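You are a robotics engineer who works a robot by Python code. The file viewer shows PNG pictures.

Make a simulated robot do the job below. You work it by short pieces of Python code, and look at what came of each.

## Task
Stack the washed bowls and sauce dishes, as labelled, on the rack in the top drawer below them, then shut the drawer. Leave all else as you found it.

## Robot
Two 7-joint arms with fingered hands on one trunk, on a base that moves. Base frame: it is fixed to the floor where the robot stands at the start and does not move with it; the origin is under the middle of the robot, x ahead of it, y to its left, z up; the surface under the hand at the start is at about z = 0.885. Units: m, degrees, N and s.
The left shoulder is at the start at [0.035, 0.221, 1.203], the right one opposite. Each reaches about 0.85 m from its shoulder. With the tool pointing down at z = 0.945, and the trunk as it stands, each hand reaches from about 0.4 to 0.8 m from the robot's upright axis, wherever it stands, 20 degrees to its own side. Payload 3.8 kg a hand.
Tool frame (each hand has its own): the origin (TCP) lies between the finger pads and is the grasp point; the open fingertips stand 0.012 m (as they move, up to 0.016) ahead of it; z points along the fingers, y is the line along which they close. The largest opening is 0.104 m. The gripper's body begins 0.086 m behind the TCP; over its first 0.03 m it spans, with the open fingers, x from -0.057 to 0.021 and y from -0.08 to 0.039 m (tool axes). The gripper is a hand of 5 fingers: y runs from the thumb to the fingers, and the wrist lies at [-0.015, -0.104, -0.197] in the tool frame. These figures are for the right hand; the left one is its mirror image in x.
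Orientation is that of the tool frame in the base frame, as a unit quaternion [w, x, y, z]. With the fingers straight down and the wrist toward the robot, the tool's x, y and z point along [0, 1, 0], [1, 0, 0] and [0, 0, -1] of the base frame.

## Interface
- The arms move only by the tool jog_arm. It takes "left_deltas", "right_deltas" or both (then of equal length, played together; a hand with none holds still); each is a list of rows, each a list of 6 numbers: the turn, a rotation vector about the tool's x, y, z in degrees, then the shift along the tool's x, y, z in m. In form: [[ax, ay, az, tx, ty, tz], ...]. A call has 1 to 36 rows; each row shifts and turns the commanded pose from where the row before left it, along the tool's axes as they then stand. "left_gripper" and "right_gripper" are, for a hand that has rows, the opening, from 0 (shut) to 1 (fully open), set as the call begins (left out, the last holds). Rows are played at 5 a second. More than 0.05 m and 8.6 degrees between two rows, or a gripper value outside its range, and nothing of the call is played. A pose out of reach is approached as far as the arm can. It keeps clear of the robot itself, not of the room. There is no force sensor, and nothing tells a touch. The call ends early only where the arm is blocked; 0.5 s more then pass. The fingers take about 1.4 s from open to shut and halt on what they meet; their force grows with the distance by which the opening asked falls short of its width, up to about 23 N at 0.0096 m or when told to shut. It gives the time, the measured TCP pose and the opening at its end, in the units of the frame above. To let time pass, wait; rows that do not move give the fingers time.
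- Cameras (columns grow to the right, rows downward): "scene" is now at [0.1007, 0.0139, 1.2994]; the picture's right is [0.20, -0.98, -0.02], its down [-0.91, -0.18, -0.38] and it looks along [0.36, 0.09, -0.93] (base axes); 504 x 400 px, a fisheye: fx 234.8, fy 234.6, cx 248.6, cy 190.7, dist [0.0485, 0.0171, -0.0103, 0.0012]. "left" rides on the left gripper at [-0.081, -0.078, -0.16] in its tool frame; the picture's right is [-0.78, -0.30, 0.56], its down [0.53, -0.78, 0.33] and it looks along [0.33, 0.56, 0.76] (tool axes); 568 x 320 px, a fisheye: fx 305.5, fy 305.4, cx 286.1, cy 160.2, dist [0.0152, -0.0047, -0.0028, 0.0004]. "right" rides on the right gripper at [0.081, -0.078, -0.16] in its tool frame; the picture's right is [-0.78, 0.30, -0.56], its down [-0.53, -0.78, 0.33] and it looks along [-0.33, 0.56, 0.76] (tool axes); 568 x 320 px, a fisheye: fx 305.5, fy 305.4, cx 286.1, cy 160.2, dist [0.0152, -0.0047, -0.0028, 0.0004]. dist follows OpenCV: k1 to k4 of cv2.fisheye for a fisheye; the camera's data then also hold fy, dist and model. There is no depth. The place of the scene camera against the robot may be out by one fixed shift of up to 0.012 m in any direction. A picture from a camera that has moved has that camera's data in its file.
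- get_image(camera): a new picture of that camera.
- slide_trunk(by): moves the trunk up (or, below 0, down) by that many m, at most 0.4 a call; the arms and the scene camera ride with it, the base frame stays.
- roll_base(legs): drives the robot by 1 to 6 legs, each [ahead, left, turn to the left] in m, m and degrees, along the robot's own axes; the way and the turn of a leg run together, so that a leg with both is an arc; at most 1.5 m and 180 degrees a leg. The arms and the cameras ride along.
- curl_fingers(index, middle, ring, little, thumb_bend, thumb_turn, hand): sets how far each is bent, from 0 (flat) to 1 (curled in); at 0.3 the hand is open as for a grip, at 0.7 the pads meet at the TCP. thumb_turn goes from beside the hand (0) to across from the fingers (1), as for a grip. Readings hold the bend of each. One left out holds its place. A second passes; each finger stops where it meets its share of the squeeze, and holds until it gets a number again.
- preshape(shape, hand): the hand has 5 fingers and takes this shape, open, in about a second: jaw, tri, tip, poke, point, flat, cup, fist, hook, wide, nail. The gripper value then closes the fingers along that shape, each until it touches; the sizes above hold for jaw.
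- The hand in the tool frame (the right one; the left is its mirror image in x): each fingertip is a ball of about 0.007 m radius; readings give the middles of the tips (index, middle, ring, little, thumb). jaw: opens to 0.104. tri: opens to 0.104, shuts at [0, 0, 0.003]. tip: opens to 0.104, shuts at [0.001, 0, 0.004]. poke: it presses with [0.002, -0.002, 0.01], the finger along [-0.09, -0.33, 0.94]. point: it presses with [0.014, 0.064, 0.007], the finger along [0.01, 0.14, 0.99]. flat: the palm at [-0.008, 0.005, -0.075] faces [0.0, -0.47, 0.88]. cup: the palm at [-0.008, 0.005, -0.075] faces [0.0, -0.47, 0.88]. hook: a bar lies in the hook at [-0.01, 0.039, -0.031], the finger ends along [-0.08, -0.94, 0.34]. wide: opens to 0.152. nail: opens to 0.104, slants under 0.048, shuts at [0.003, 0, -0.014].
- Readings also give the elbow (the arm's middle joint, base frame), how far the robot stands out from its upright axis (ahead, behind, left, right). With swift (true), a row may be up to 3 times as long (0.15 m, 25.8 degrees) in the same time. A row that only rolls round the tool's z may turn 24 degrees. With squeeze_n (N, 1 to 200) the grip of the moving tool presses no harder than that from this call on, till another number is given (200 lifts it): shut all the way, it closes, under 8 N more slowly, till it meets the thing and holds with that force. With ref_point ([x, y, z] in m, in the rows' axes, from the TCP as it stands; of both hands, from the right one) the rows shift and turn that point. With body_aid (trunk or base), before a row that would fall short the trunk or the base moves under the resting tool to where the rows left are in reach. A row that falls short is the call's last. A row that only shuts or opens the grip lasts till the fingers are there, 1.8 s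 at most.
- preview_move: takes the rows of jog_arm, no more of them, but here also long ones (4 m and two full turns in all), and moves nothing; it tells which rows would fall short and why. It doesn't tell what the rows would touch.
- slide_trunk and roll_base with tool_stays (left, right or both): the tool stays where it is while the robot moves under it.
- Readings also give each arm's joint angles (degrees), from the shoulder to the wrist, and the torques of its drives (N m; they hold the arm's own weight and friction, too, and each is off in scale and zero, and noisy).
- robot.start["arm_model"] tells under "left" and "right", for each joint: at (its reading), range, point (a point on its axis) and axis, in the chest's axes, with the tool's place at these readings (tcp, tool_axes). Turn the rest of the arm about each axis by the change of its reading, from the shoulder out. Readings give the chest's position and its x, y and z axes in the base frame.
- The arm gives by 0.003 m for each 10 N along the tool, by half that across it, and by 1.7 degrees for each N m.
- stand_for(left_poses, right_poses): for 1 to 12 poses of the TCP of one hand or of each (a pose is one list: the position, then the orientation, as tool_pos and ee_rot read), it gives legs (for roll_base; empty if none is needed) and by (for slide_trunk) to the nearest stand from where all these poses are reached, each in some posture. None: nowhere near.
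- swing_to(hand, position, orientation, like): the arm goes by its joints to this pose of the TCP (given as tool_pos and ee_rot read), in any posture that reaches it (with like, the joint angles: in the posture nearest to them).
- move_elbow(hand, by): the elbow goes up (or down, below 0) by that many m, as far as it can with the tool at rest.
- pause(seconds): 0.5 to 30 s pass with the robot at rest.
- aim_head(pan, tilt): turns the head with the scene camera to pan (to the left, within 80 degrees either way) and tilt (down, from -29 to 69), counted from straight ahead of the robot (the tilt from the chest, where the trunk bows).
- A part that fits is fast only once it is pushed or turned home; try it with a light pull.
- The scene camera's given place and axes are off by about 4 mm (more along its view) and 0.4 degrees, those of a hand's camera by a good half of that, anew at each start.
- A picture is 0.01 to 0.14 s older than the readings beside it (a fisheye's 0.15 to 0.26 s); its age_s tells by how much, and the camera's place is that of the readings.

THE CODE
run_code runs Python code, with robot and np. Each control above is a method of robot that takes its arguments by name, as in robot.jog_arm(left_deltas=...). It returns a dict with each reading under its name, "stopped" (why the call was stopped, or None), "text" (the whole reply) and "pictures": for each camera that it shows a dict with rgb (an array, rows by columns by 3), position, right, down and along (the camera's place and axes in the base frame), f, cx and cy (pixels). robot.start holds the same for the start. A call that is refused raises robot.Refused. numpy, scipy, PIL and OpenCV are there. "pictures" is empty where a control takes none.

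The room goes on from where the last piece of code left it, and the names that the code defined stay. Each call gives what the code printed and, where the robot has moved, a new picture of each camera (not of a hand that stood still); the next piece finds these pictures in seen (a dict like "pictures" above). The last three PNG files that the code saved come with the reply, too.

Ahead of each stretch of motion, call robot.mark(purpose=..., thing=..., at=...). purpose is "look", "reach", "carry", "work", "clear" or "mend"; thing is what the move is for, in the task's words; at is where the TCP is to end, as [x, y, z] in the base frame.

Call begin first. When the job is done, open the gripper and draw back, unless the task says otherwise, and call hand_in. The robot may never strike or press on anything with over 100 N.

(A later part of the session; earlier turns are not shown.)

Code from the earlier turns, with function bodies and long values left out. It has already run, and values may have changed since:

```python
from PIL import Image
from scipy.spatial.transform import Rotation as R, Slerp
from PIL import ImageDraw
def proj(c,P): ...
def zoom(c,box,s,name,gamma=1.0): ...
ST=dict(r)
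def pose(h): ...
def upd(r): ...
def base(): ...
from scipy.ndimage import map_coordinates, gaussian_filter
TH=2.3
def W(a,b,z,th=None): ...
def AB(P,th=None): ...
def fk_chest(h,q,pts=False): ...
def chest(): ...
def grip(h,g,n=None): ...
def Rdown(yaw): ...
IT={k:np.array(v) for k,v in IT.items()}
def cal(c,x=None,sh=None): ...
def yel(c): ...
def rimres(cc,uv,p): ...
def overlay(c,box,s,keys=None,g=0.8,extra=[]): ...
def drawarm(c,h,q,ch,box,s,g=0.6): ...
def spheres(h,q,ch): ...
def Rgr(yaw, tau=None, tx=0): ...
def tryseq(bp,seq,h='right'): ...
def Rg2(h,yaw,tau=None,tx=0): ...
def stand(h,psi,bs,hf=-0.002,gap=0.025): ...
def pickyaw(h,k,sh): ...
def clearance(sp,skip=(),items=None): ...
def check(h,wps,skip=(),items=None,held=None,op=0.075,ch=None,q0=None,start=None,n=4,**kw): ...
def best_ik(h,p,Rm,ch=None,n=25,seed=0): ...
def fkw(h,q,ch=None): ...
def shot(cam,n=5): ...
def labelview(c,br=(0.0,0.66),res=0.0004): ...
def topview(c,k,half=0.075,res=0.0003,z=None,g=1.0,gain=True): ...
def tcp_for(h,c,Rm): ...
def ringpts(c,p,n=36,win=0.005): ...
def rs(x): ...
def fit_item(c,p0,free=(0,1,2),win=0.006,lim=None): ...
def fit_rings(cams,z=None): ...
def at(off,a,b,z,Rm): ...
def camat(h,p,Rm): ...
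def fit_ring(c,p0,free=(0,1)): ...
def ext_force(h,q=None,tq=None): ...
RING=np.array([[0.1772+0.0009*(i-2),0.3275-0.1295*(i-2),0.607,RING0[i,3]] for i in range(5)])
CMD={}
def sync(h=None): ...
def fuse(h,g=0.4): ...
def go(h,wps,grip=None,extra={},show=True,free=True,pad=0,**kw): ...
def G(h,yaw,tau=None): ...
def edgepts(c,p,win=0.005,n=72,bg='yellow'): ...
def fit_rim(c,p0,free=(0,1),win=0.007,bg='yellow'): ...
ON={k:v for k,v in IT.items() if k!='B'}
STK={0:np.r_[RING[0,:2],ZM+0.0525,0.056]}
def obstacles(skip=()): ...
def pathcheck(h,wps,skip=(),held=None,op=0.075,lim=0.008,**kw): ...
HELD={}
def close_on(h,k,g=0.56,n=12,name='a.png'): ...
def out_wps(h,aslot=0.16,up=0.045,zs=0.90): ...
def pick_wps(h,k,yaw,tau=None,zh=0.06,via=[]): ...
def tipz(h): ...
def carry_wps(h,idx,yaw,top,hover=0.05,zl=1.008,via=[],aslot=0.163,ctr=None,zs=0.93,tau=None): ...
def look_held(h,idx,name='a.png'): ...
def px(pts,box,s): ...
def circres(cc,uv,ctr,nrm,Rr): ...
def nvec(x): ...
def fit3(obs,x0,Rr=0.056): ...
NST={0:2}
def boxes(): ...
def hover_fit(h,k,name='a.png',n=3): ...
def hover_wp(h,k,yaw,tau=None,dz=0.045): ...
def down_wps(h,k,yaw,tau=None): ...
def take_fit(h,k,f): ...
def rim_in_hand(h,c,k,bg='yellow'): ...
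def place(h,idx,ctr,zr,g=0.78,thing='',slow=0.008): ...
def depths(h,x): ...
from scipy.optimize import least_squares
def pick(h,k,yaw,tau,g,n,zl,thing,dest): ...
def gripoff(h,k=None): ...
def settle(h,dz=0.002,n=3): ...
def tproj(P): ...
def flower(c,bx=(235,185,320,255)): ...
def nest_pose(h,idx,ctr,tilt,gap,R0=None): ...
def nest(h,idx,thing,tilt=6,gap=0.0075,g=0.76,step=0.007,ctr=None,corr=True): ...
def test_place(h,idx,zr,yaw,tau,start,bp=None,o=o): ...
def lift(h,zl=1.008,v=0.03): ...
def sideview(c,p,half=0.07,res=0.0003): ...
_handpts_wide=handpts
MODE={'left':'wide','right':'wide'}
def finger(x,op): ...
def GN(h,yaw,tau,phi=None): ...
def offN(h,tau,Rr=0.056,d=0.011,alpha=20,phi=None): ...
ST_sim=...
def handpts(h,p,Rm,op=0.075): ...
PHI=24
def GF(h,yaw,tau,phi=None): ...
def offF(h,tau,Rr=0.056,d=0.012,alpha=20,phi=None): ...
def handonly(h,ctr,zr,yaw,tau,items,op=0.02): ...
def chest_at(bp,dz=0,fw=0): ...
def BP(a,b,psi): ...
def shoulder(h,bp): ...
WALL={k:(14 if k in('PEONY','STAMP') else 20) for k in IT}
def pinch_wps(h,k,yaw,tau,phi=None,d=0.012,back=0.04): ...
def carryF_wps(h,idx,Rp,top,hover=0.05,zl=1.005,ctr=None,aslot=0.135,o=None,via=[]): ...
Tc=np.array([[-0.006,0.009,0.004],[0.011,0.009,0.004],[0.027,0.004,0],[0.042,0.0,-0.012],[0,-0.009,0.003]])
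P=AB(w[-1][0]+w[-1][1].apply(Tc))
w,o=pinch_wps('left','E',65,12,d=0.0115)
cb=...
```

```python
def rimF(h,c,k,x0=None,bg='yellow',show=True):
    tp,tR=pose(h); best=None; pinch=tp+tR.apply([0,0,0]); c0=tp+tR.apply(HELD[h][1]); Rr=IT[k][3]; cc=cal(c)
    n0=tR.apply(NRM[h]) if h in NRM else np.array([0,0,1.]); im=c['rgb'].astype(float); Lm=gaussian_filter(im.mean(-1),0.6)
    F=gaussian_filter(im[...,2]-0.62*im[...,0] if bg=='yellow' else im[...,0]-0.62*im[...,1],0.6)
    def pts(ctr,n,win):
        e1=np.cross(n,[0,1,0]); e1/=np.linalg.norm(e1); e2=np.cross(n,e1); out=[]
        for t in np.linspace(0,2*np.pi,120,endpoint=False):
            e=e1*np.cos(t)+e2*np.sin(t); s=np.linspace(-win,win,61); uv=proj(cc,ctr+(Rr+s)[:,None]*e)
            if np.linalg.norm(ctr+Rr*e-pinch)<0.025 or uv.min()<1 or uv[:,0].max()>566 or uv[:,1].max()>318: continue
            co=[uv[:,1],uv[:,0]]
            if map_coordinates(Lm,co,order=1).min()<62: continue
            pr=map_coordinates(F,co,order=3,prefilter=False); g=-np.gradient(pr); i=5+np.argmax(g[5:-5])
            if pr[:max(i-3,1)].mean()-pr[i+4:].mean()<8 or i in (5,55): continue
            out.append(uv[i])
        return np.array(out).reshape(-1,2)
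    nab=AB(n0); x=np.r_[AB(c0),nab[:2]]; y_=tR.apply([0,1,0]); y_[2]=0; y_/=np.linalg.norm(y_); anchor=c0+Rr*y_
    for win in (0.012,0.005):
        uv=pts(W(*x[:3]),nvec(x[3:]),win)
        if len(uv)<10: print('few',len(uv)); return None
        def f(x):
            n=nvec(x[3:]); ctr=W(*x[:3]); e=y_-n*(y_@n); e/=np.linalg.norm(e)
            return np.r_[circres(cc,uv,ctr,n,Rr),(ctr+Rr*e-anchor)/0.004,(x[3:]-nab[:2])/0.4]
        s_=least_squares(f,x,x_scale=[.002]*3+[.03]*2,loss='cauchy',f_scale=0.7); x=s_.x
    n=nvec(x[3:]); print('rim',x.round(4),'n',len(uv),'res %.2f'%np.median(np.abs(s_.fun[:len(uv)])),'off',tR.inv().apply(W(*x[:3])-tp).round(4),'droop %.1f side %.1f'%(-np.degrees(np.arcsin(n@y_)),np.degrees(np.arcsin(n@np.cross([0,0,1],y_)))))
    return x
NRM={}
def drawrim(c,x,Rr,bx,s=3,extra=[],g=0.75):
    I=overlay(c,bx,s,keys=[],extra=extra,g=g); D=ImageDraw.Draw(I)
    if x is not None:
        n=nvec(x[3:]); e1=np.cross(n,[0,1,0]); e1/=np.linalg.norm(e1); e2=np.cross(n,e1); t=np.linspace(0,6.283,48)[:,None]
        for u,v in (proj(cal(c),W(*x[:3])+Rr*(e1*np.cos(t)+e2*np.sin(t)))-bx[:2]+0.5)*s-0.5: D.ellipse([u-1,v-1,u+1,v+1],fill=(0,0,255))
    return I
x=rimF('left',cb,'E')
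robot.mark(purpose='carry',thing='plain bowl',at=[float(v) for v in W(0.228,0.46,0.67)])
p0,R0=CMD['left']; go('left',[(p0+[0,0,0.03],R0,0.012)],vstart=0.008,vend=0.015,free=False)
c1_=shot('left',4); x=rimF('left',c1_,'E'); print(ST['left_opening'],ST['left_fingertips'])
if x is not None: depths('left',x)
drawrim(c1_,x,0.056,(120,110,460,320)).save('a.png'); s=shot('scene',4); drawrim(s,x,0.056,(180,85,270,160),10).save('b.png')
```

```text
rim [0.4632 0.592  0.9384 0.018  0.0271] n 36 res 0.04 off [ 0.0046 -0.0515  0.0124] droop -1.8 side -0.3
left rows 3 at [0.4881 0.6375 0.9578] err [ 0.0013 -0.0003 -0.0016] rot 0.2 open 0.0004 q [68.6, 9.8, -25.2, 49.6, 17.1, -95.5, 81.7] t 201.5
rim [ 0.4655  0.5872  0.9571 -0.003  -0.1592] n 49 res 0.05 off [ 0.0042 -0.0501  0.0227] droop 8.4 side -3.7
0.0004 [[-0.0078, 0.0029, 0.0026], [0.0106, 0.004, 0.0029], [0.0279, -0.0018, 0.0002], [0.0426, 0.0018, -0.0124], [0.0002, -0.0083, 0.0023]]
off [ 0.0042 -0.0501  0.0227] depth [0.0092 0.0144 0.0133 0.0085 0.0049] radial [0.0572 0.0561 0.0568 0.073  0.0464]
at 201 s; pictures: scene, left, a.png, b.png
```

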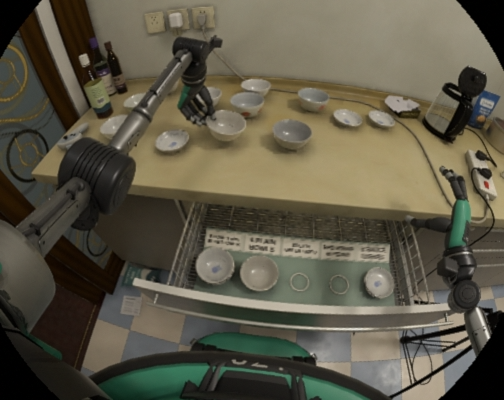

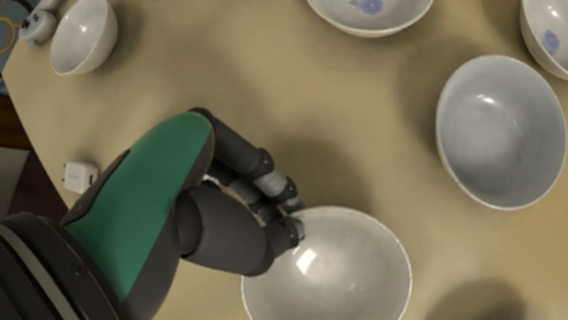

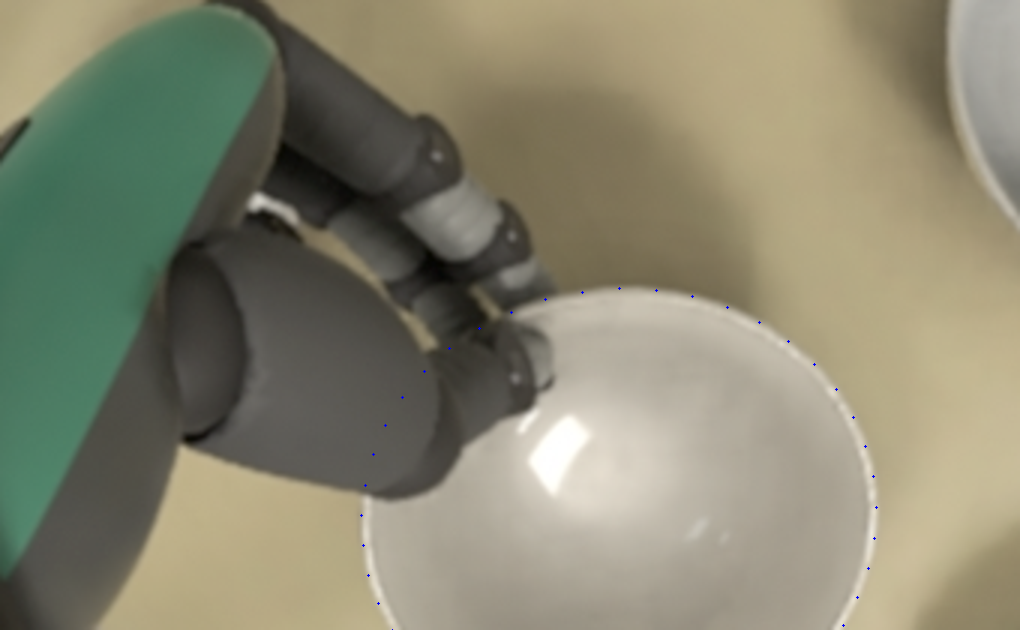

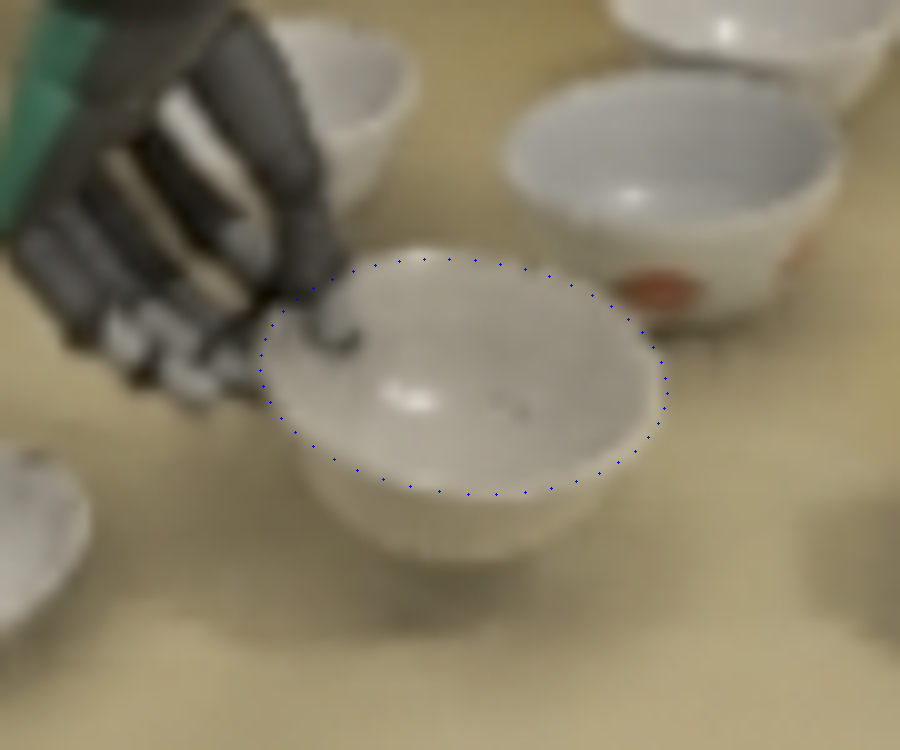

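```python
ON.pop('E',None)
def set_held(h,x):
    tp,tR=pose(h); HELD[h]=(HELD[h][0],tR.inv().apply(W(*x[:3])-tp)); NRM[h]=tR.inv().apply(nvec(x[3:]))
def levelR(h,yaw,droop=0.0):
    """tool orientation with its closing line at this yaw in which the held piece is level (or droops)"""
    Rm=CMD[h][1]; n=Rm.apply(NRM[h]); ax=np.cross(n,[0,0,1]); s=np.linalg.norm(ax)
    if s>1e-6: Rm=R.from_rotvec(ax/s*np.arcsin(s))*Rm
    y_=AB(Rm.apply([0,1,0])); Rm=R.from_euler('z',yaw-np.degrees(np.arctan2(y_[1],y_[0])),degrees=True)*Rm
    y_=Rm.apply([0,1,0]); y_[2]=0; y_/=np.linalg.norm(y_)
    return R.from_rotvec(np.cross([0,0,1],y_)*-np.radians(droop))*Rm
set_held('left',x); o=HELD['left'][1]
Rp=levelR('left',12,3); print(AB(Rp.apply(NRM['left'])).round(3),AB(Rp.apply([0,0,1])).round(3))
w=[(at(o,0.335,0.52,0.962,Rp),Rp)]
w2=carryF_wps('left',1,Rp,0.658,hover=0.05,zl=0.975)+[(at(o,0.177,0.458,0.678,Rp),Rp)]
pathcheck('left',w+w2,skip=('stack1',),op=0.008,held=(o,0.056,0.055))
if pathcheck('left',w,op=0.008,held=(o,0.056,0.055),lim=0.004):
    go('left',w,vend=0.025); c2_=shot('left',4); x=rimF('left',c2_,'E'); print(ST['left_opening'],ST['left_fingertips'])
    if x is not None: depths('left',x)
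    Image.fromarray(np.vstack([np.array(zoom(x_,(200,150,440,320),4,'t.jpg',0.75)) for x_ in (c1_,c2_)])).save('a.png')
```

```text
[-0.051 -0.011  0.999] [-0.402 -0.373 -0.836]
every row is in reach ([('counter', (0.0, 0, 20)), ('stack0', (0.017, 45, 20)), ('cab', (0.018, 37, 19)), ('panel', (0.026, 48, 15))], np.float64(0.0), array([ 22.,  16., -41.,  83.,  25., -71.,  57.]))
every row is in reach ([('counter', (0.019, 54, 0)), ('D5', (0.053, 29, 0)), ('GREY', (0.058, 52, 3)), ('cab', (0.064, 54, 0))], np.float64(0.0001), array([  57.,   11.,  -26.,   72.,   36., -102.,   46.]))
left rows 8 at [0.3888 0.5336 0.9567] err [ 0.0006 -0.0001 -0.0007] rot 0.2 open 0.0 q [58.0, 12.7, -28.3, 72.0, 38.7, -100.7, 46.7] t 203.5
rim [ 0.3372  0.5222  0.9577 -0.1395  0.0037] n 47 res 0.02 off [ 0.0065 -0.0466  0.0243] droop 7.8 side 1.8
0.0 [[-0.0056, 0.0028, 0.003], [0.0106, 0.004, 0.0029], [0.0279, -0.0018, 0.0002], [0.0426, 0.0018, -0.0124], [-0.0007, -0.0091, 0.0025]]
off [ 0.0065 -0.0466  0.0243] depth [0.0111 0.0149 0.0126 0.0079 0.0044] radial [0.054  0.053  0.0537 0.0702 0.0437]
at 204 s; pictures: scene, left, a.png
```

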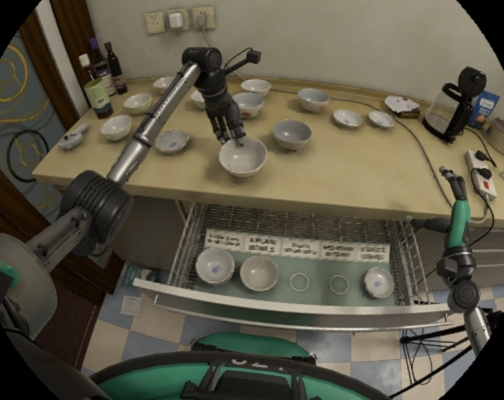

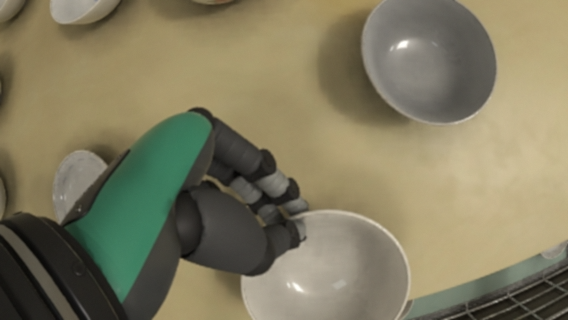

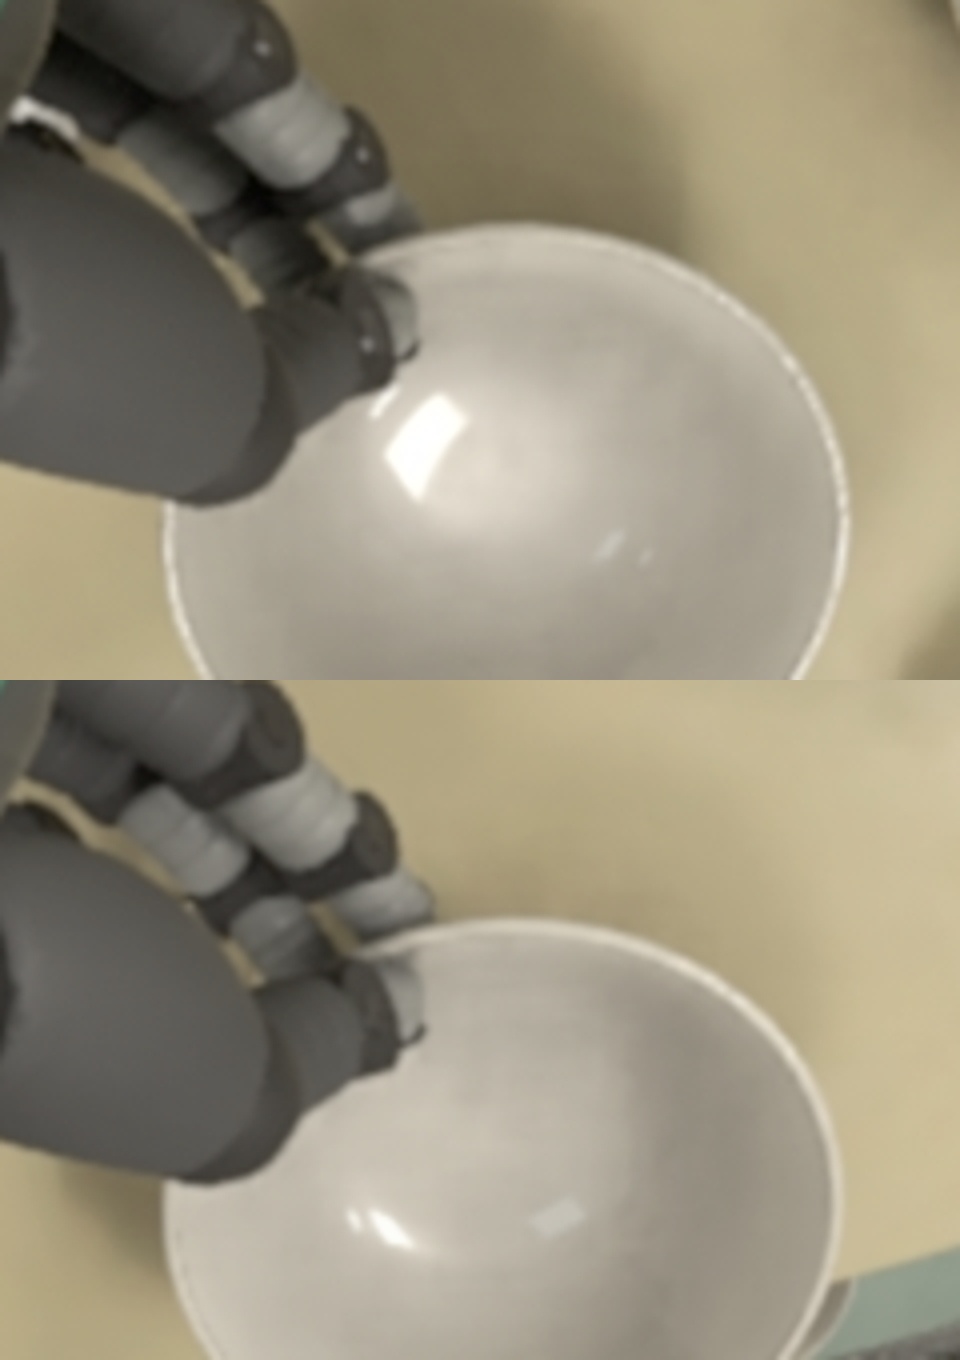

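```python
set_held('left',x)
upd(robot.pause(seconds=3)); c3_=shot('left',4); x=rimF('left',c3_,'E'); print(ST['left_opening'],ST['left_fingertips'],ST['left_bend'],ST['left_joint torques'])
if x is not None: depths('left',x)
Image.fromarray(np.vstack([np.array(zoom(x_,(200,150,440,320),4,'t.jpg',0.75)) for x_ in (c2_,c3_)])).save('a.png')
s=shot('scene',4); drawrim(s,x,0.056,(200,110,290,190),10).save('b.png')
```

```text
rim [ 0.3386  0.519   0.9599 -0.1258  0.0373] n 45 res 0.03 off [ 0.0026 -0.0473  0.0232] droop 6.6 side 3.6
0.0 [[-0.0078, 0.0023, 0.0026], [0.0097, 0.0031, 0.0037], [0.0274, -0.0039, -0.0009], [0.0426, 0.0018, -0.0124], [-0.002, -0.0095, 0.002]] [0.71, 0.71, 0.73, 0.72, 0.68, 1.0] [15.84, 0.04, 4.69, 5.69, 0.25, 0.36, 0.09]
off [ 0.0026 -0.0473  0.0232] depth [0.0111 0.0153 0.0105 0.0073 0.0046] radial [0.0536 0.0523 0.0545 0.0723 0.0434]
at 207 s; pictures: scene, a.png, b.png
```

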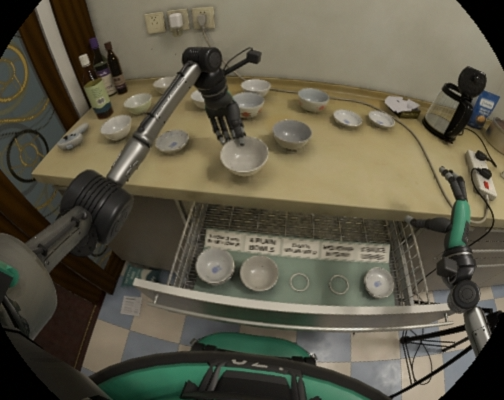

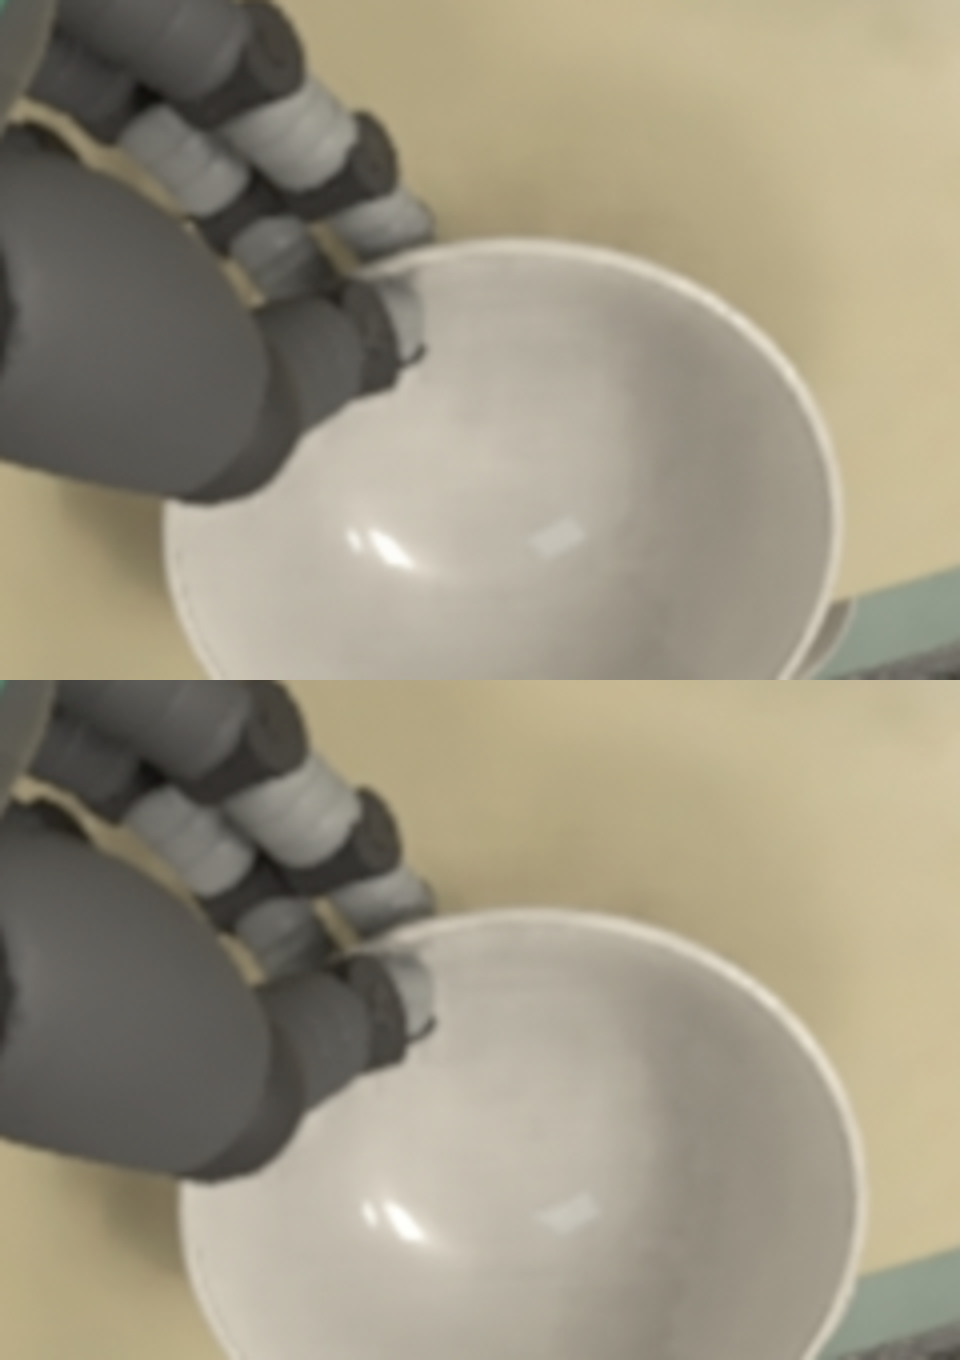

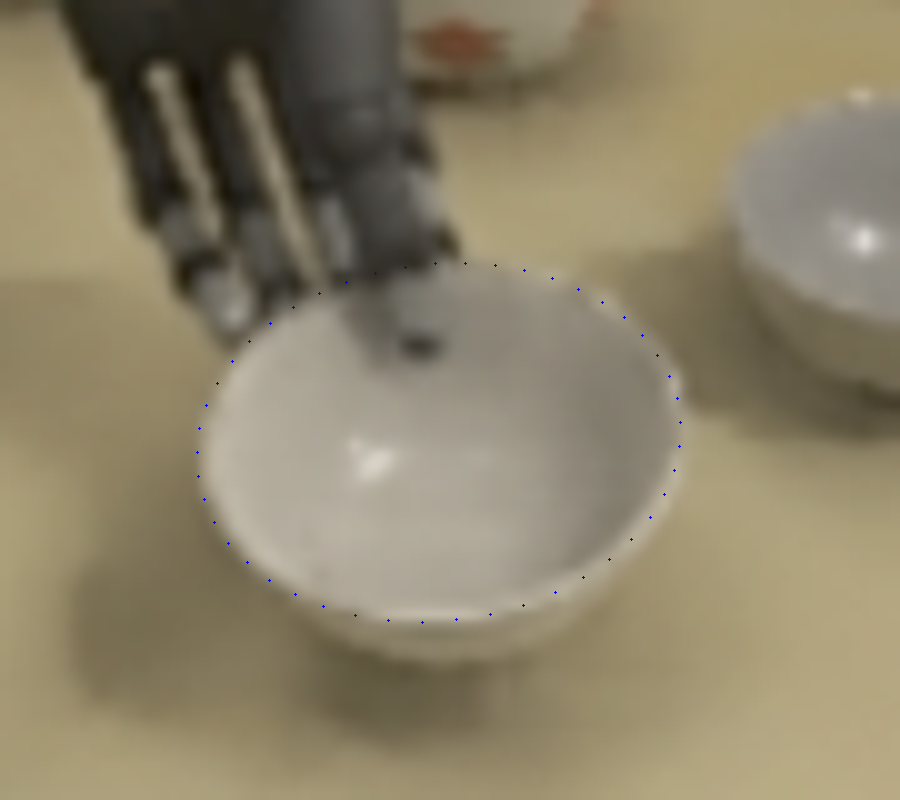

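```python
set_held('left',x); o=HELD['left'][1]
def finalF(h,idx,Rp,gap=0.008,ctr=None,zr=None):
    o=HELD[h][1]; ctr=(STK[idx][:2] if idx in STK else RING[idx][:2]) if ctr is None else ctr
    if zr is None:
        low=Rp.apply(np.array(ST[h+'_fingertips'])[:3])[:,2].min(); zr=STK[idx][2]+gap-low+Rp.apply(o)[2]
    return at(o,ctr[0],ctr[1],zr,Rp),zr
for dr in (5,8,11):
    for yaw in (-6,0,6,12):
        Rp=levelR('left',yaw,dr); p,zr=finalF('left',1,Rp)
        w2=carryF_wps('left',1,Rp,0.658,hover=0.05,zl=0.975,aslot=0.125)+[(p,Rp)]
        print(dr,yaw,round(zr,4),check('left',w2,items=obstacles(('stack1',)),held=(o,0.056,0.055),op=0.008,start=CMD['left'],n=3)[0])
```

```text
5 -6 0.6768 [('counter', (-0.023, 4, 14)), ('cab', (0.008, 37, 14)), ('panel', (0.015, 48, 8))]
5 0 0.6768 [('counter', (-0.017, 4, 14)), ('cab', (0.01, 37, 14)), ('panel', (0.015, 48, 8))]
5 6 0.6768 [('counter', (-0.011, 4, 14)), ('cab', (0.012, 37, 14)), ('panel', (0.015, 48, 8))]
5 12 0.6768 [('counter', (-0.005, 4, 14)), ('panel', (0.015, 48, 8)), ('cab', (0.016, 37, 14))]
8 -6 0.6741 [('counter', (-0.012, 4, 14)), ('cab', (0.011, 37, 14)), ('panel', (0.015, 48, 8))]
8 0 0.6741 [('counter', (-0.006, 4, 14)), ('cab', (0.013, 37, 14)), ('panel', (0.015, 48, 8))]
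8 6 0.6741 [('counter', (-0.0, 4, 14)), ('panel', (0.015, 48, 8)), ('cab', (0.016, 37, 14))]
8 12 0.6741 [('counter', (0.006, 0, 14)), ('panel', (0.015, 48, 8)), ('stack0', (0.016, 45, 14))]
11 -6 0.6713 [('counter', (-0.001, 4, 14)), ('cab', (0.015, 37, 14)), ('panel', (0.015, 48, 8))]
11 0 0.6713 [('counter', (0.005, 4, 14)), ('panel', (0.015, 48, 8)), ('cab', (0.016, 37, 14))]
11 6 0.6713 [('counter', (0.007, 39, 12)), ('panel', (0.015, 48, 8)), ('stack0', (0.016, 45, 14))]
11 12 0.6713 [('counter', (0.01, 39, 12)), ('panel', (0.015, 48, 8)), ('stack0', (0.016, 45, 14))]
at 207 s; pictures: none, as the robot has not moved
```

```python
s=shot('scene',6); bx=(170,35,280,160); I=zoom(s,bx,8,'t.jpg',0.6); D=ImageDraw.Draw(I); cc=cal(s); tp,tR=pose('left')
sp=spheres('left',ST['left_joint angles'],chest())+handpts('left',tp,tR,0.006)
for j,(p,r_) in enumerate(sp):
    if j in list(range(0,10))+list(range(34,42)):
        u,v=(proj(cc,p)-bx[:2]+0.5)*8; rr=r_/np.linalg.norm(p-cc['position'])*cc['f']*8; D.ellipse([u-rr,v-rr,u+rr,v+rr],outline=(255,0,0)); D.text((u,v),str(j),fill=(255,255,0))
I.save('a.png')
for dr in (2,8):
    for yaw in (20,30,-75,-90,-105,-120):
        Rp=levelR('left',yaw,dr); p,zr=finalF('left',1,Rp)
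        w2=[(at(o,0.2,0.458,0.975,Rp),Rp),(at(o,0.15 if yaw>0 else 0.17,0.458,0.9,Rp),Rp),(at(o,0.15 if yaw>0 else 0.17,0.458,0.74,Rp),Rp),(p+[0,0,0.04],Rp),(p,Rp)]
        print(dr,yaw,round(zr,4),check('left',w2,items=obstacles(('stack1',)),held=(o,0.056,0.055),op=0.008,start=CMD['left'],n=3))
```

```text
2 20 0.6795 ([('counter', (-0.017, 0, 11)), ('stack0', (0.014, 28, 12)), ('cab', (0.02, 37, 11))], np.float64(0.0), array([ 26.,  17., -45.,  80.,  28., -75.,  65.]))
2 30 0.6795 ([('counter', (-0.018, 0, 11)), ('stack0', (0.001, 29, 12)), ('frontrail', (0.031, 48, 9))], np.float64(0.0), array([ 24.,  20., -46.,  84.,  27., -75.,  77.]))
2 -75 0.6795 ([('counter', (-0.033, 4, 19)), ('stack0', (0.018, 45, 19)), ('cab', (0.027, 4, 19))], np.float64(0.0001), array([ 43.,  -1., -63.,  55.,  44., -79., -21.]))
2 -90 0.6795 ([('counter', (-0.019, 4, 21)), ('stack0', (0.018, 45, 21)), ('cab', (0.038, 4, 21))], np.float64(0.0001), array([ 45.,  -1., -69.,  56.,  48., -80., -31.]))
2 -105 0.6795 ([('counter', (-0.0, 4, 23)), ('stack0', (0.018, 45, 23)), ('panel', (0.047, 0, 23))], np.float64(0.0002), array([ 46.,  -0., -76.,  60.,  50., -81., -40.]))
2 -120 0.6795 ([('stack0', (0.018, 45, 25)), ('counter', (0.021, 4, 25)), ('panel', (0.034, 0, 25))], np.float64(0.0002), array([ 47.,   2., -82.,  65.,  52., -81., -49.]))
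8 20 0.6741 ([('counter', (0.002, 0, 12)), ('stack0', (0.014, 28, 12)), ('cab', (0.026, 37, 11))], np.float64(0.0), array([ 23.,  18., -47.,  85.,  22., -73.,  69.]))
8 30 0.6741 ([('counter', (-0.0, 0, 12)), ('stack0', (0.002, 29, 12)), ('frontrail', (0.03, 48, 9))], np.float64(0.0001), array([ 24.,  22., -50.,  88.,  21., -73.,  82.]))
8 -75 0.6741 ([('counter', (-0.027, 4, 19)), ('stack0', (0.016, 45, 19)), ('cab', (0.031, 4, 19))], np.float64(0.0001), array([ 40.,   3., -60.,  61.,  45., -76., -23.]))
8 -90 0.6741 ([('counter', (-0.017, 4, 21)), ('stack0', (0.016, 45, 21)), ('cab', (0.038, 4, 21))], np.float64(0.0001), array([ 41.,   2., -64.,  61.,  47., -78., -35.]))
8 -105 0.6741 ([('counter', (-0.004, 4, 23)), ('stack0', (0.016, 45, 23)), ('frontrail', (0.047, 48, 21))], np.float64(0.0001), array([ 42.,   2., -69.,  63.,  50., -80., -45.]))
8 -120 0.6741 ([('counter', (0.012, 4, 25)), ('stack0', (0.016, 45, 25)), ('panel', (0.044, 0, 25))], np.float64(0.0001), array([ 44.,   4., -75.,  66.,  53., -81., -55.]))
at 207 s; pictures: a.png
```

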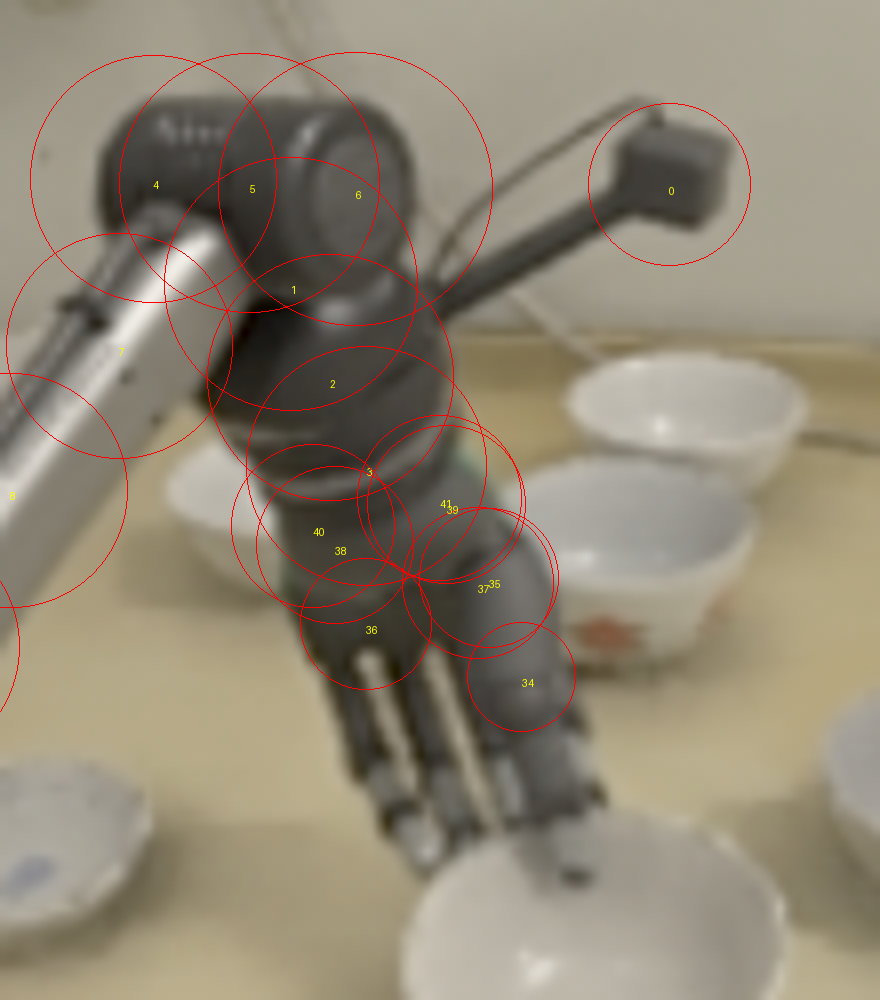

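```python
def spheres(h,q,ch):
    cp,cR=ch; t_,R_,P_,A_=fk_chest(h,q,True); t_=cp+cR@t_; R_=cR@R_; P_=cp+P_@cR.T; A_=A_@cR.T
    m=np.array([1 if h=='right' else -1,1,1]); T=lambda v:t_+R_@(np.array(v)*m)
    out=[(T([0.081,-0.078,-0.16])-0.008*(R_@(np.array([-0.33,0.56,0.76])*m)),0.022)]
    out+=[(T([-0.015,-0.104+0.6*s,-0.197+0.8*s]),0.034) for s in (0.03,0.06,0.09)]
    out+=[(P_[5]+A_[5]*s,0.031) for s in (-0.027,0,0.027)]
    out+=[(P_[5]+(P_[4]-P_[5])*s,0.028) for s in (0.25,0.45,0.65,0.85,1.05)]
    out+=[(P_[3],0.07)]
    return out
def carryF_wps(h,idx,Rp,top,hover=0.04,zl=1.005,ctr=None,aslot=0.13,o=None,via=[],ah=0.012):
    o=HELD[h][1] if o is None else o; ctr=RING[idx][:2] if ctr is None else ctr
    return list(via)+[(at(o,aslot+0.035,ctr[1],zl-0.005,Rp),Rp),(at(o,aslot,ctr[1],0.90,Rp),Rp),(at(o,aslot,ctr[1],top+hover+0.02,Rp),Rp),(at(o,ctr[0]-ah,ctr[1],top+hover,Rp),Rp,0.03)]
Rp=levelR('left',8,8); p,zr=finalF('left',1,Rp)
w=carryF_wps('left',1,Rp,0.658,hover=0.052,zl=0.97)
pathcheck('left',w+[(p+[0,0,0.015],Rp),(p,Rp)],skip=('stack1',),held=(o,0.056,0.055),op=0.008)
if pathcheck('left',w,skip=('stack1',),held=(o,0.056,0.055),op=0.008):
    go('left',w,vstart=0.03); c=shot('left',5); x=rimF('left',c,'E',bg='green'); print(ST['left_fingertips'])
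    tp,tR=pose('left'); xp=np.r_[AB(tp+tR.apply(o)),AB(tR.apply(NRM['left']))[:2]]
    drawrim(c,xp if x is None else x,0.056,(170,130,500,320),extra=[STK[1],STK[0]]).save('a.png')
    s=shot('scene',5); drawrim(s,xp if x is None else x,0.056,(190,200,320,310),8,extra=[STK[1],STK[0]]).save('b.png')
```

```text
every row is in reach ([('counter', (0.008, 0, 13)), ('frontrail', (0.009, 48, 10)), ('stack0', (0.016, 45, 13)), ('cab', (0.017, 37, 13))], np.float64(0.0), array([ 26.,  16., -47.,  81.,  25., -72.,  55.]))
every row is in reach ([('frontrail', (0.008, 48, 10)), ('counter', (0.014, 39, 12)), ('panel', (0.02, 48, 8)), ('cab', (0.03, 37, 12))], np.float64(0.0), array([ 25.,  19., -46.,  91.,  26., -78.,  58.]))
left rows 13 at [0.2193 0.4668 0.7077] err [ 0.0032 -0.0008 -0.0007] rot 0.3 open 0.0 q [37.2, 26.7, -63.3, 90.2, 36.5, -71.3, 68.6] t 209.6
rim [ 0.1668  0.458   0.7111 -0.1271 -0.0295] n 33 res 0.05 off [ 0.0029 -0.0487  0.0216] droop 7.5 side -0.7
[[-0.0078, 0.0023, 0.0026], [0.0109, 0.003, 0.0029], [0.0277, -0.0043, -0.0032], [0.0426, 0.0018, -0.0124], [-0.0011, -0.0096, 0.0023]]
at 210 s; pictures: scene, left, a.png, b.png
```

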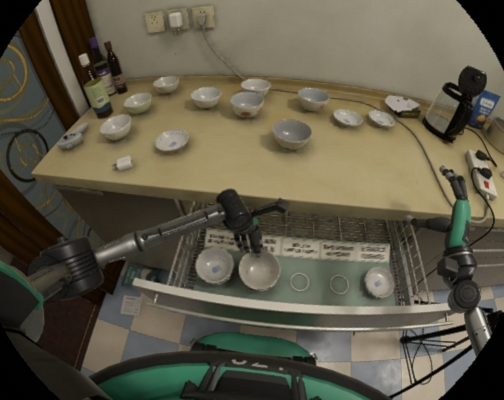

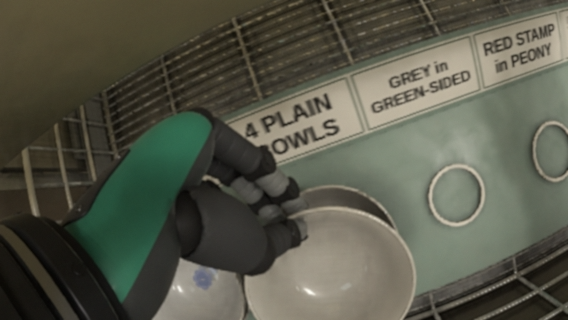

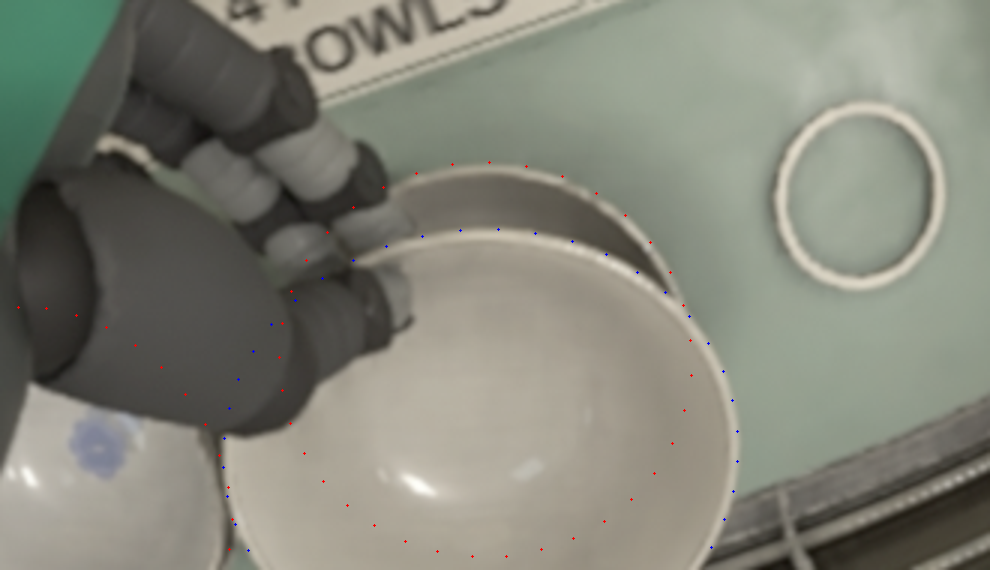

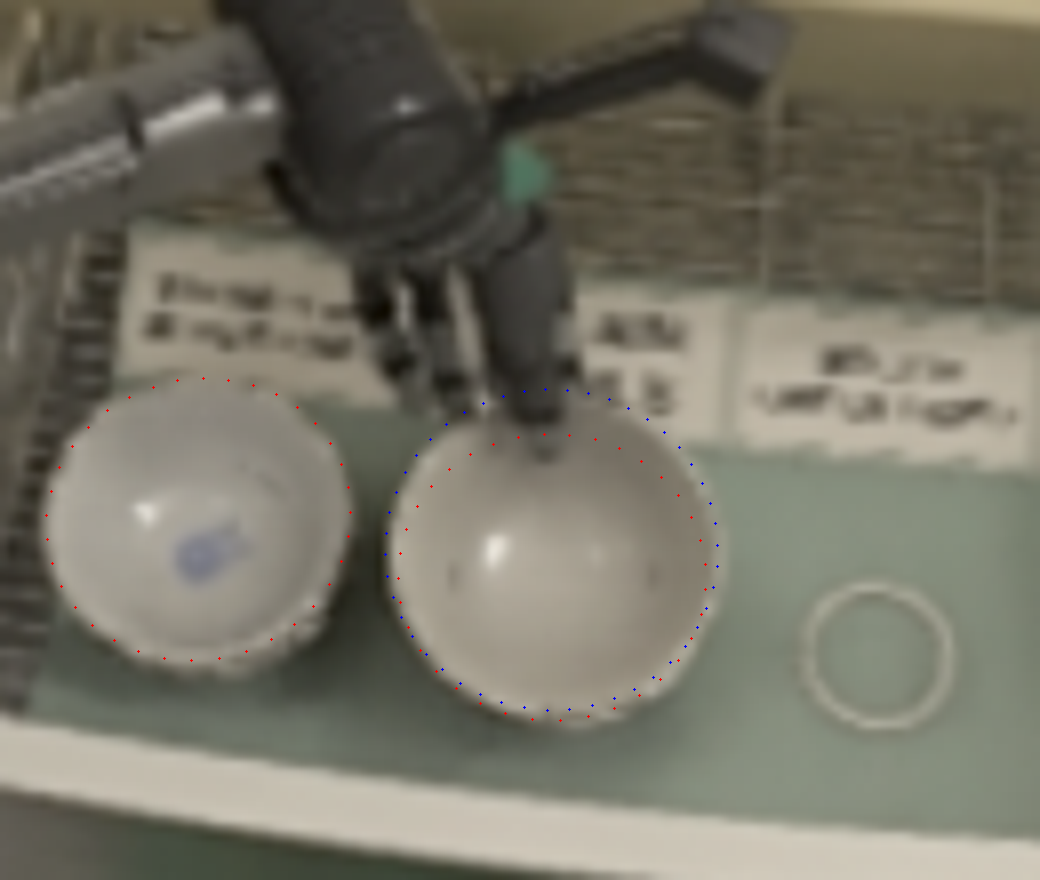

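```python
set_held('left',x)
def nestF(h,idx,thing,ctr=None,gap=0.008,step=0.0125,g=0.17,zr=None,Rp=None):
    k,o=HELD[h]; Rp=CMD[h][1] if Rp is None else Rp; d=AB(CMD[h][0])-AB(pose(h)[0])
    ctr=np.array((STK[idx][:2] if idx in STK else RING[idx][:2]) if ctr is None else ctr)
    p,zr=finalF(h,idx,Rp,gap,ctr+d[:2],zr); top=STK[idx][2]+step if idx in STK else 0.6055+IT[k][2]-0.885
    print('rim z %.4f, above seat %.4f'%(zr,zr-top))
    w=[(p+[0,0,0.014],Rp,0.015),(p,Rp,0.006)]
    if not pathcheck(h,w,skip=('stack%d'%idx,),op=0.012,lim=0.002): return False
    robot.mark(purpose='carry',thing=thing,at=[float(x) for x in p]); t0=np.array(ST[h+'_joint torques'])
    ok=go(h,w,vend=0.005,free=False); print('dtorque',(np.array(ST[h+'_joint torques'])-t0).round(1),'tips z',tipz(h))
    if ok:
        robot.mark(purpose='clear',thing=thing,at=[float(x) for x in p+[0,0,0.045]])
        grip(h,g); HELD.pop(h); NRM.pop(h,None); STK[idx]=np.r_[ctr,top,IT[k][3]]; NST[idx]=NST.get(idx,0)+1
        c=shot(h,4); overlay(c,(170,130,500,320) if h=='left' else (68,130,398,320),3,keys=[],extra=[STK[idx]],g=0.7).save('a.png')
    return ok
nestF('left',1,'plain bowl',ctr=(0.1765,0.4585))
s=shot('scene',5); overlay(s,(190,200,320,310),8,keys=[],extra=[STK[1],STK[0]],g=0.75).save('b.png')
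```

```text
rim z 0.6754, above seat 0.0049
every row is in reach ([('counter', (0.009, 4, 4)), ('cab', (0.019, 37, 4)), ('stack0', (0.03, 28, 3)), ('label', (0.037, 20, 4))], np.float64(0.0001), array([ 37.,  24., -64.,  82.,  36., -66.,  66.]))
left rows 5 at [0.2276 0.4693 0.6723] err [0.0006 0.0015 0.0004] rot 0.3 open 0.0 q [36.5, 23.6, -63.9, 81.7, 35.6, -65.8, 65.8] t 211.0
dtorque [-1.3 -1.1 -2.  -1.   0.3 -0.3 -0.1] tips z [0.6704 0.6664 0.6719 0.6744 0.675 ]
left opening 0.0252 tips [[-0.0056, 0.0197, 0.0042], [0.0106, 0.0212, 0.0037], [0.0277, 0.0202, -0.0005], [0.0417, 0.0225, -0.0129], [0.0001, -0.021, 0.0032]] t 212.8
at 213 s; pictures: scene, left, a.png, b.png
```

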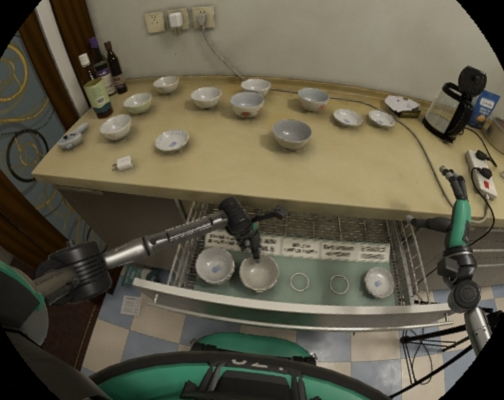

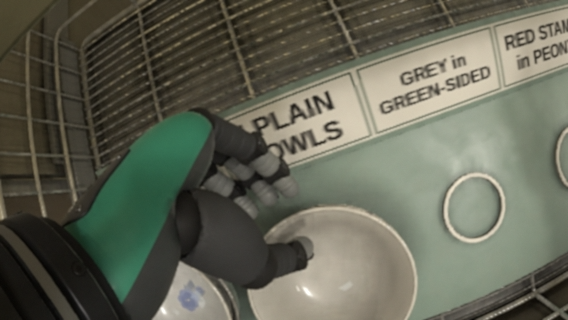

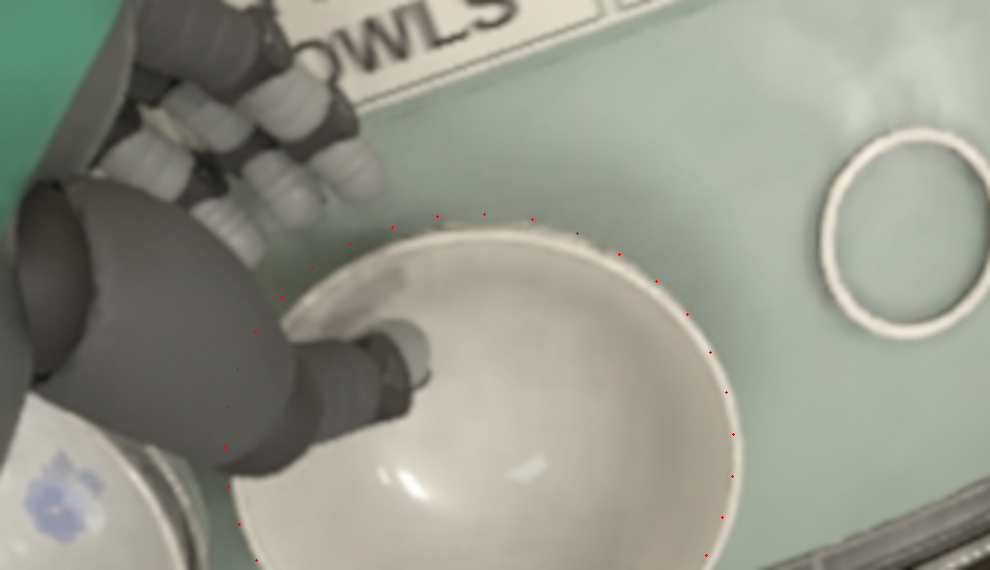

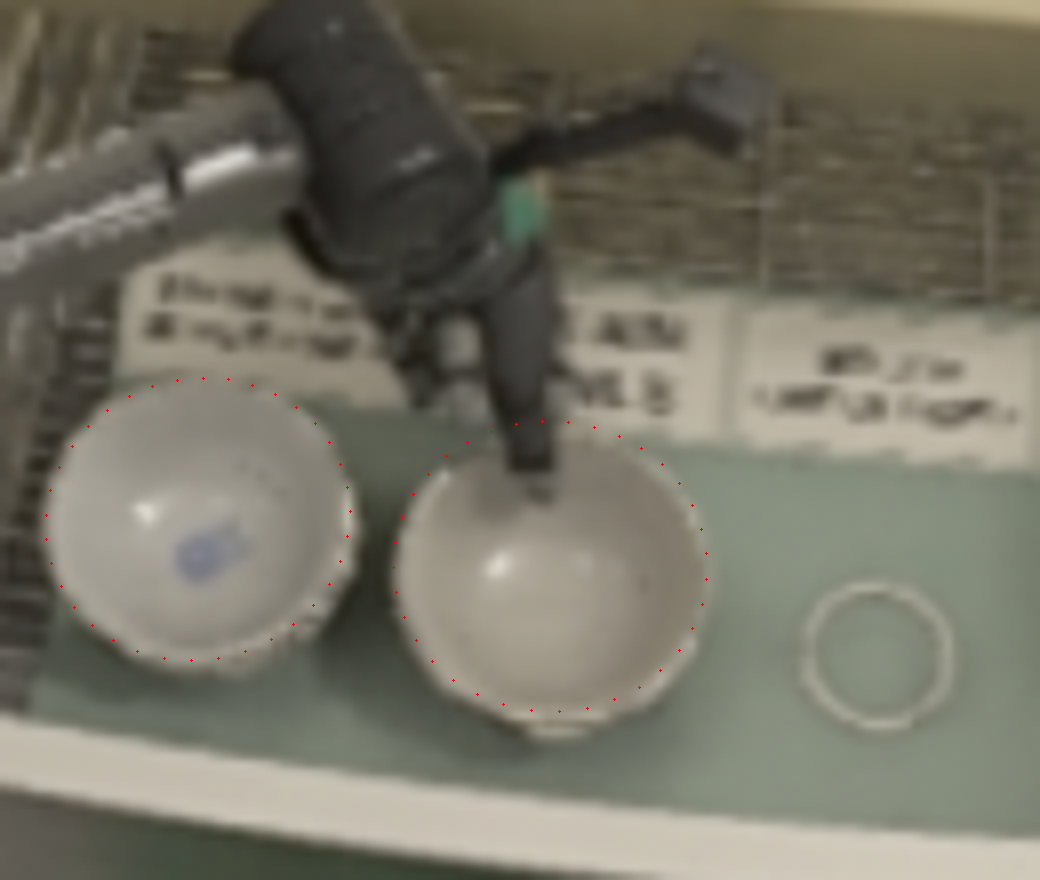

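```python
def fit_top(c,p,bg='green',excl=None):
    cc=cal(c); im=c['rgb'].astype(float); Lm=gaussian_filter(im.mean(-1),0.6); x=np.r_[p[:3],0,0]; Rr=p[3]
    for win in (0.007,0.004):
        n=nvec(x[3:]); e1=np.cross(n,[0,1,0]); e1/=np.linalg.norm(e1); e2=np.cross(n,e1); out=[]
        for t in np.linspace(0,2*np.pi,120,endpoint=False):
            e=e1*np.cos(t)+e2*np.sin(t); s=np.linspace(-win,win,61); uv=proj(cc,W(*x[:3])+(Rr-0.001+s)[:,None]*e)
            if uv.min()<1 or uv[:,0].max()>im.shape[1]-2 or uv[:,1].max()>im.shape[0]-2: continue
            pr=map_coordinates(Lm,[uv[:,1],uv[:,0]],order=3,prefilter=False); i=np.argmax(pr)
            if 5<i<55 and pr[i]-max(pr[0],pr[-1])>8 and pr[0]>62: out.append(uv[i])
        uv=np.array(out)
        if len(uv)<12: return None
        s_=least_squares(lambda x:np.r_[circres(cc,uv,W(*x[:3]),nvec(x[3:]),Rr-0.0013),(x[:2]-p[:2])/0.01],x,x_scale=[.002]*3+[.03]*2,loss='cauchy',f_scale=0.5); x=s_.x
    print('top',x.round(4),len(uv),'res %.2f'%np.median(np.abs(s_.fun)),'tilt %.1f'%np.degrees(np.arcsin(np.hypot(*x[3:])))); return x
c=shot('left',8); fit_top(c,STK[1])
def wristd(h,k,yaw,tau,phi,bp):
    Rm=GF(h,yaw,tau,phi); return np.linalg.norm(at(offF(h,tau,IT[k][3],0.013,WALL[k],phi),*IT[k][:3],Rm)+Rm.apply([0.015 if h=='left' else -0.015,-0.104,-0.197])-shoulder(h,bp))
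SB={'S3':BP(-0.125,0.825,-50),'S2b':BP(-0.16,0.62,-88),'S2a':BP(-0.16,0.43,-88)}
for nm,ks in (('S3',('I','G','H','GREEN')),('S2b',('F','G','H','GREEN','GREY','PEONY','STAMP')),('S2a',('STAMP','F','PEONY'))):
    for k in ks:
        print(nm,k,[ '%d/%d %.3f@%d'%((tau,phi)+min((wristd('left',k,y,tau,phi,SB[nm]),y) for y in range(0,200,5))) for tau,phi in ((14,30),(20,32),(20,38),(26,34),(30,38))])
```

```text
top [ 0.1732  0.4571  0.6722 -0.0212 -0.0263] 54 res 0.08 tilt 1.9
S3 I ['14/30 0.651@130', '20/32 0.634@125', '20/38 0.620@135', '26/34 0.619@120', '30/38 0.604@120']
S3 G ['14/30 0.576@110', '20/32 0.560@105', '20/38 0.546@115', '26/34 0.544@100', '30/38 0.530@100']
S3 H ['14/30 0.335@135', '20/32 0.319@130', '20/38 0.305@140', '26/34 0.304@125', '30/38 0.291@125']
S3 GREEN ['14/30 0.493@135', '20/32 0.477@130', '20/38 0.463@140', '26/34 0.461@125', '30/38 0.448@125']
S2b F ['14/30 0.631@130', '20/32 0.614@120', '20/38 0.600@130', '26/34 0.598@115', '30/38 0.584@120']
S2b G ['14/30 0.543@140', '20/32 0.526@135', '20/38 0.512@145', '26/34 0.511@130', '30/38 0.497@135']
S2b H ['14/30 0.477@175', '20/32 0.460@170', '20/38 0.446@175', '26/34 0.445@165', '30/38 0.431@165']
S2b GREEN ['14/30 0.605@165', '20/32 0.588@160', '20/38 0.574@170', '26/34 0.572@155', '30/38 0.558@155']
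S2b GREY ['14/30 0.383@110', '20/32 0.367@100', '20/38 0.353@110', '26/34 0.352@95', '30/38 0.339@100']
S2b PEONY ['14/30 0.489@130', '20/32 0.472@125', '20/38 0.458@130', '26/34 0.457@120', '30/38 0.443@120']
S2b STAMP ['14/30 0.619@110', '20/32 0.602@105', '20/38 0.588@115', '26/34 0.587@100', '30/38 0.572@100']
S2a STAMP ['14/30 0.570@125', '20/32 0.553@120', '20/38 0.539@130', '26/34 0.538@115', '30/38 0.524@115']
S2a F ['14/30 0.641@145', '20/32 0.624@135', '20/38 0.610@145', '26/34 0.609@130', '30/38 0.594@135']
S2a PEONY ['14/30 0.505@150', '20/32 0.489@140', '20/38 0.474@150', '26/34 0.473@135', '30/38 0.459@140']
at 213 s; pictures: none, as the robot has not moved
```

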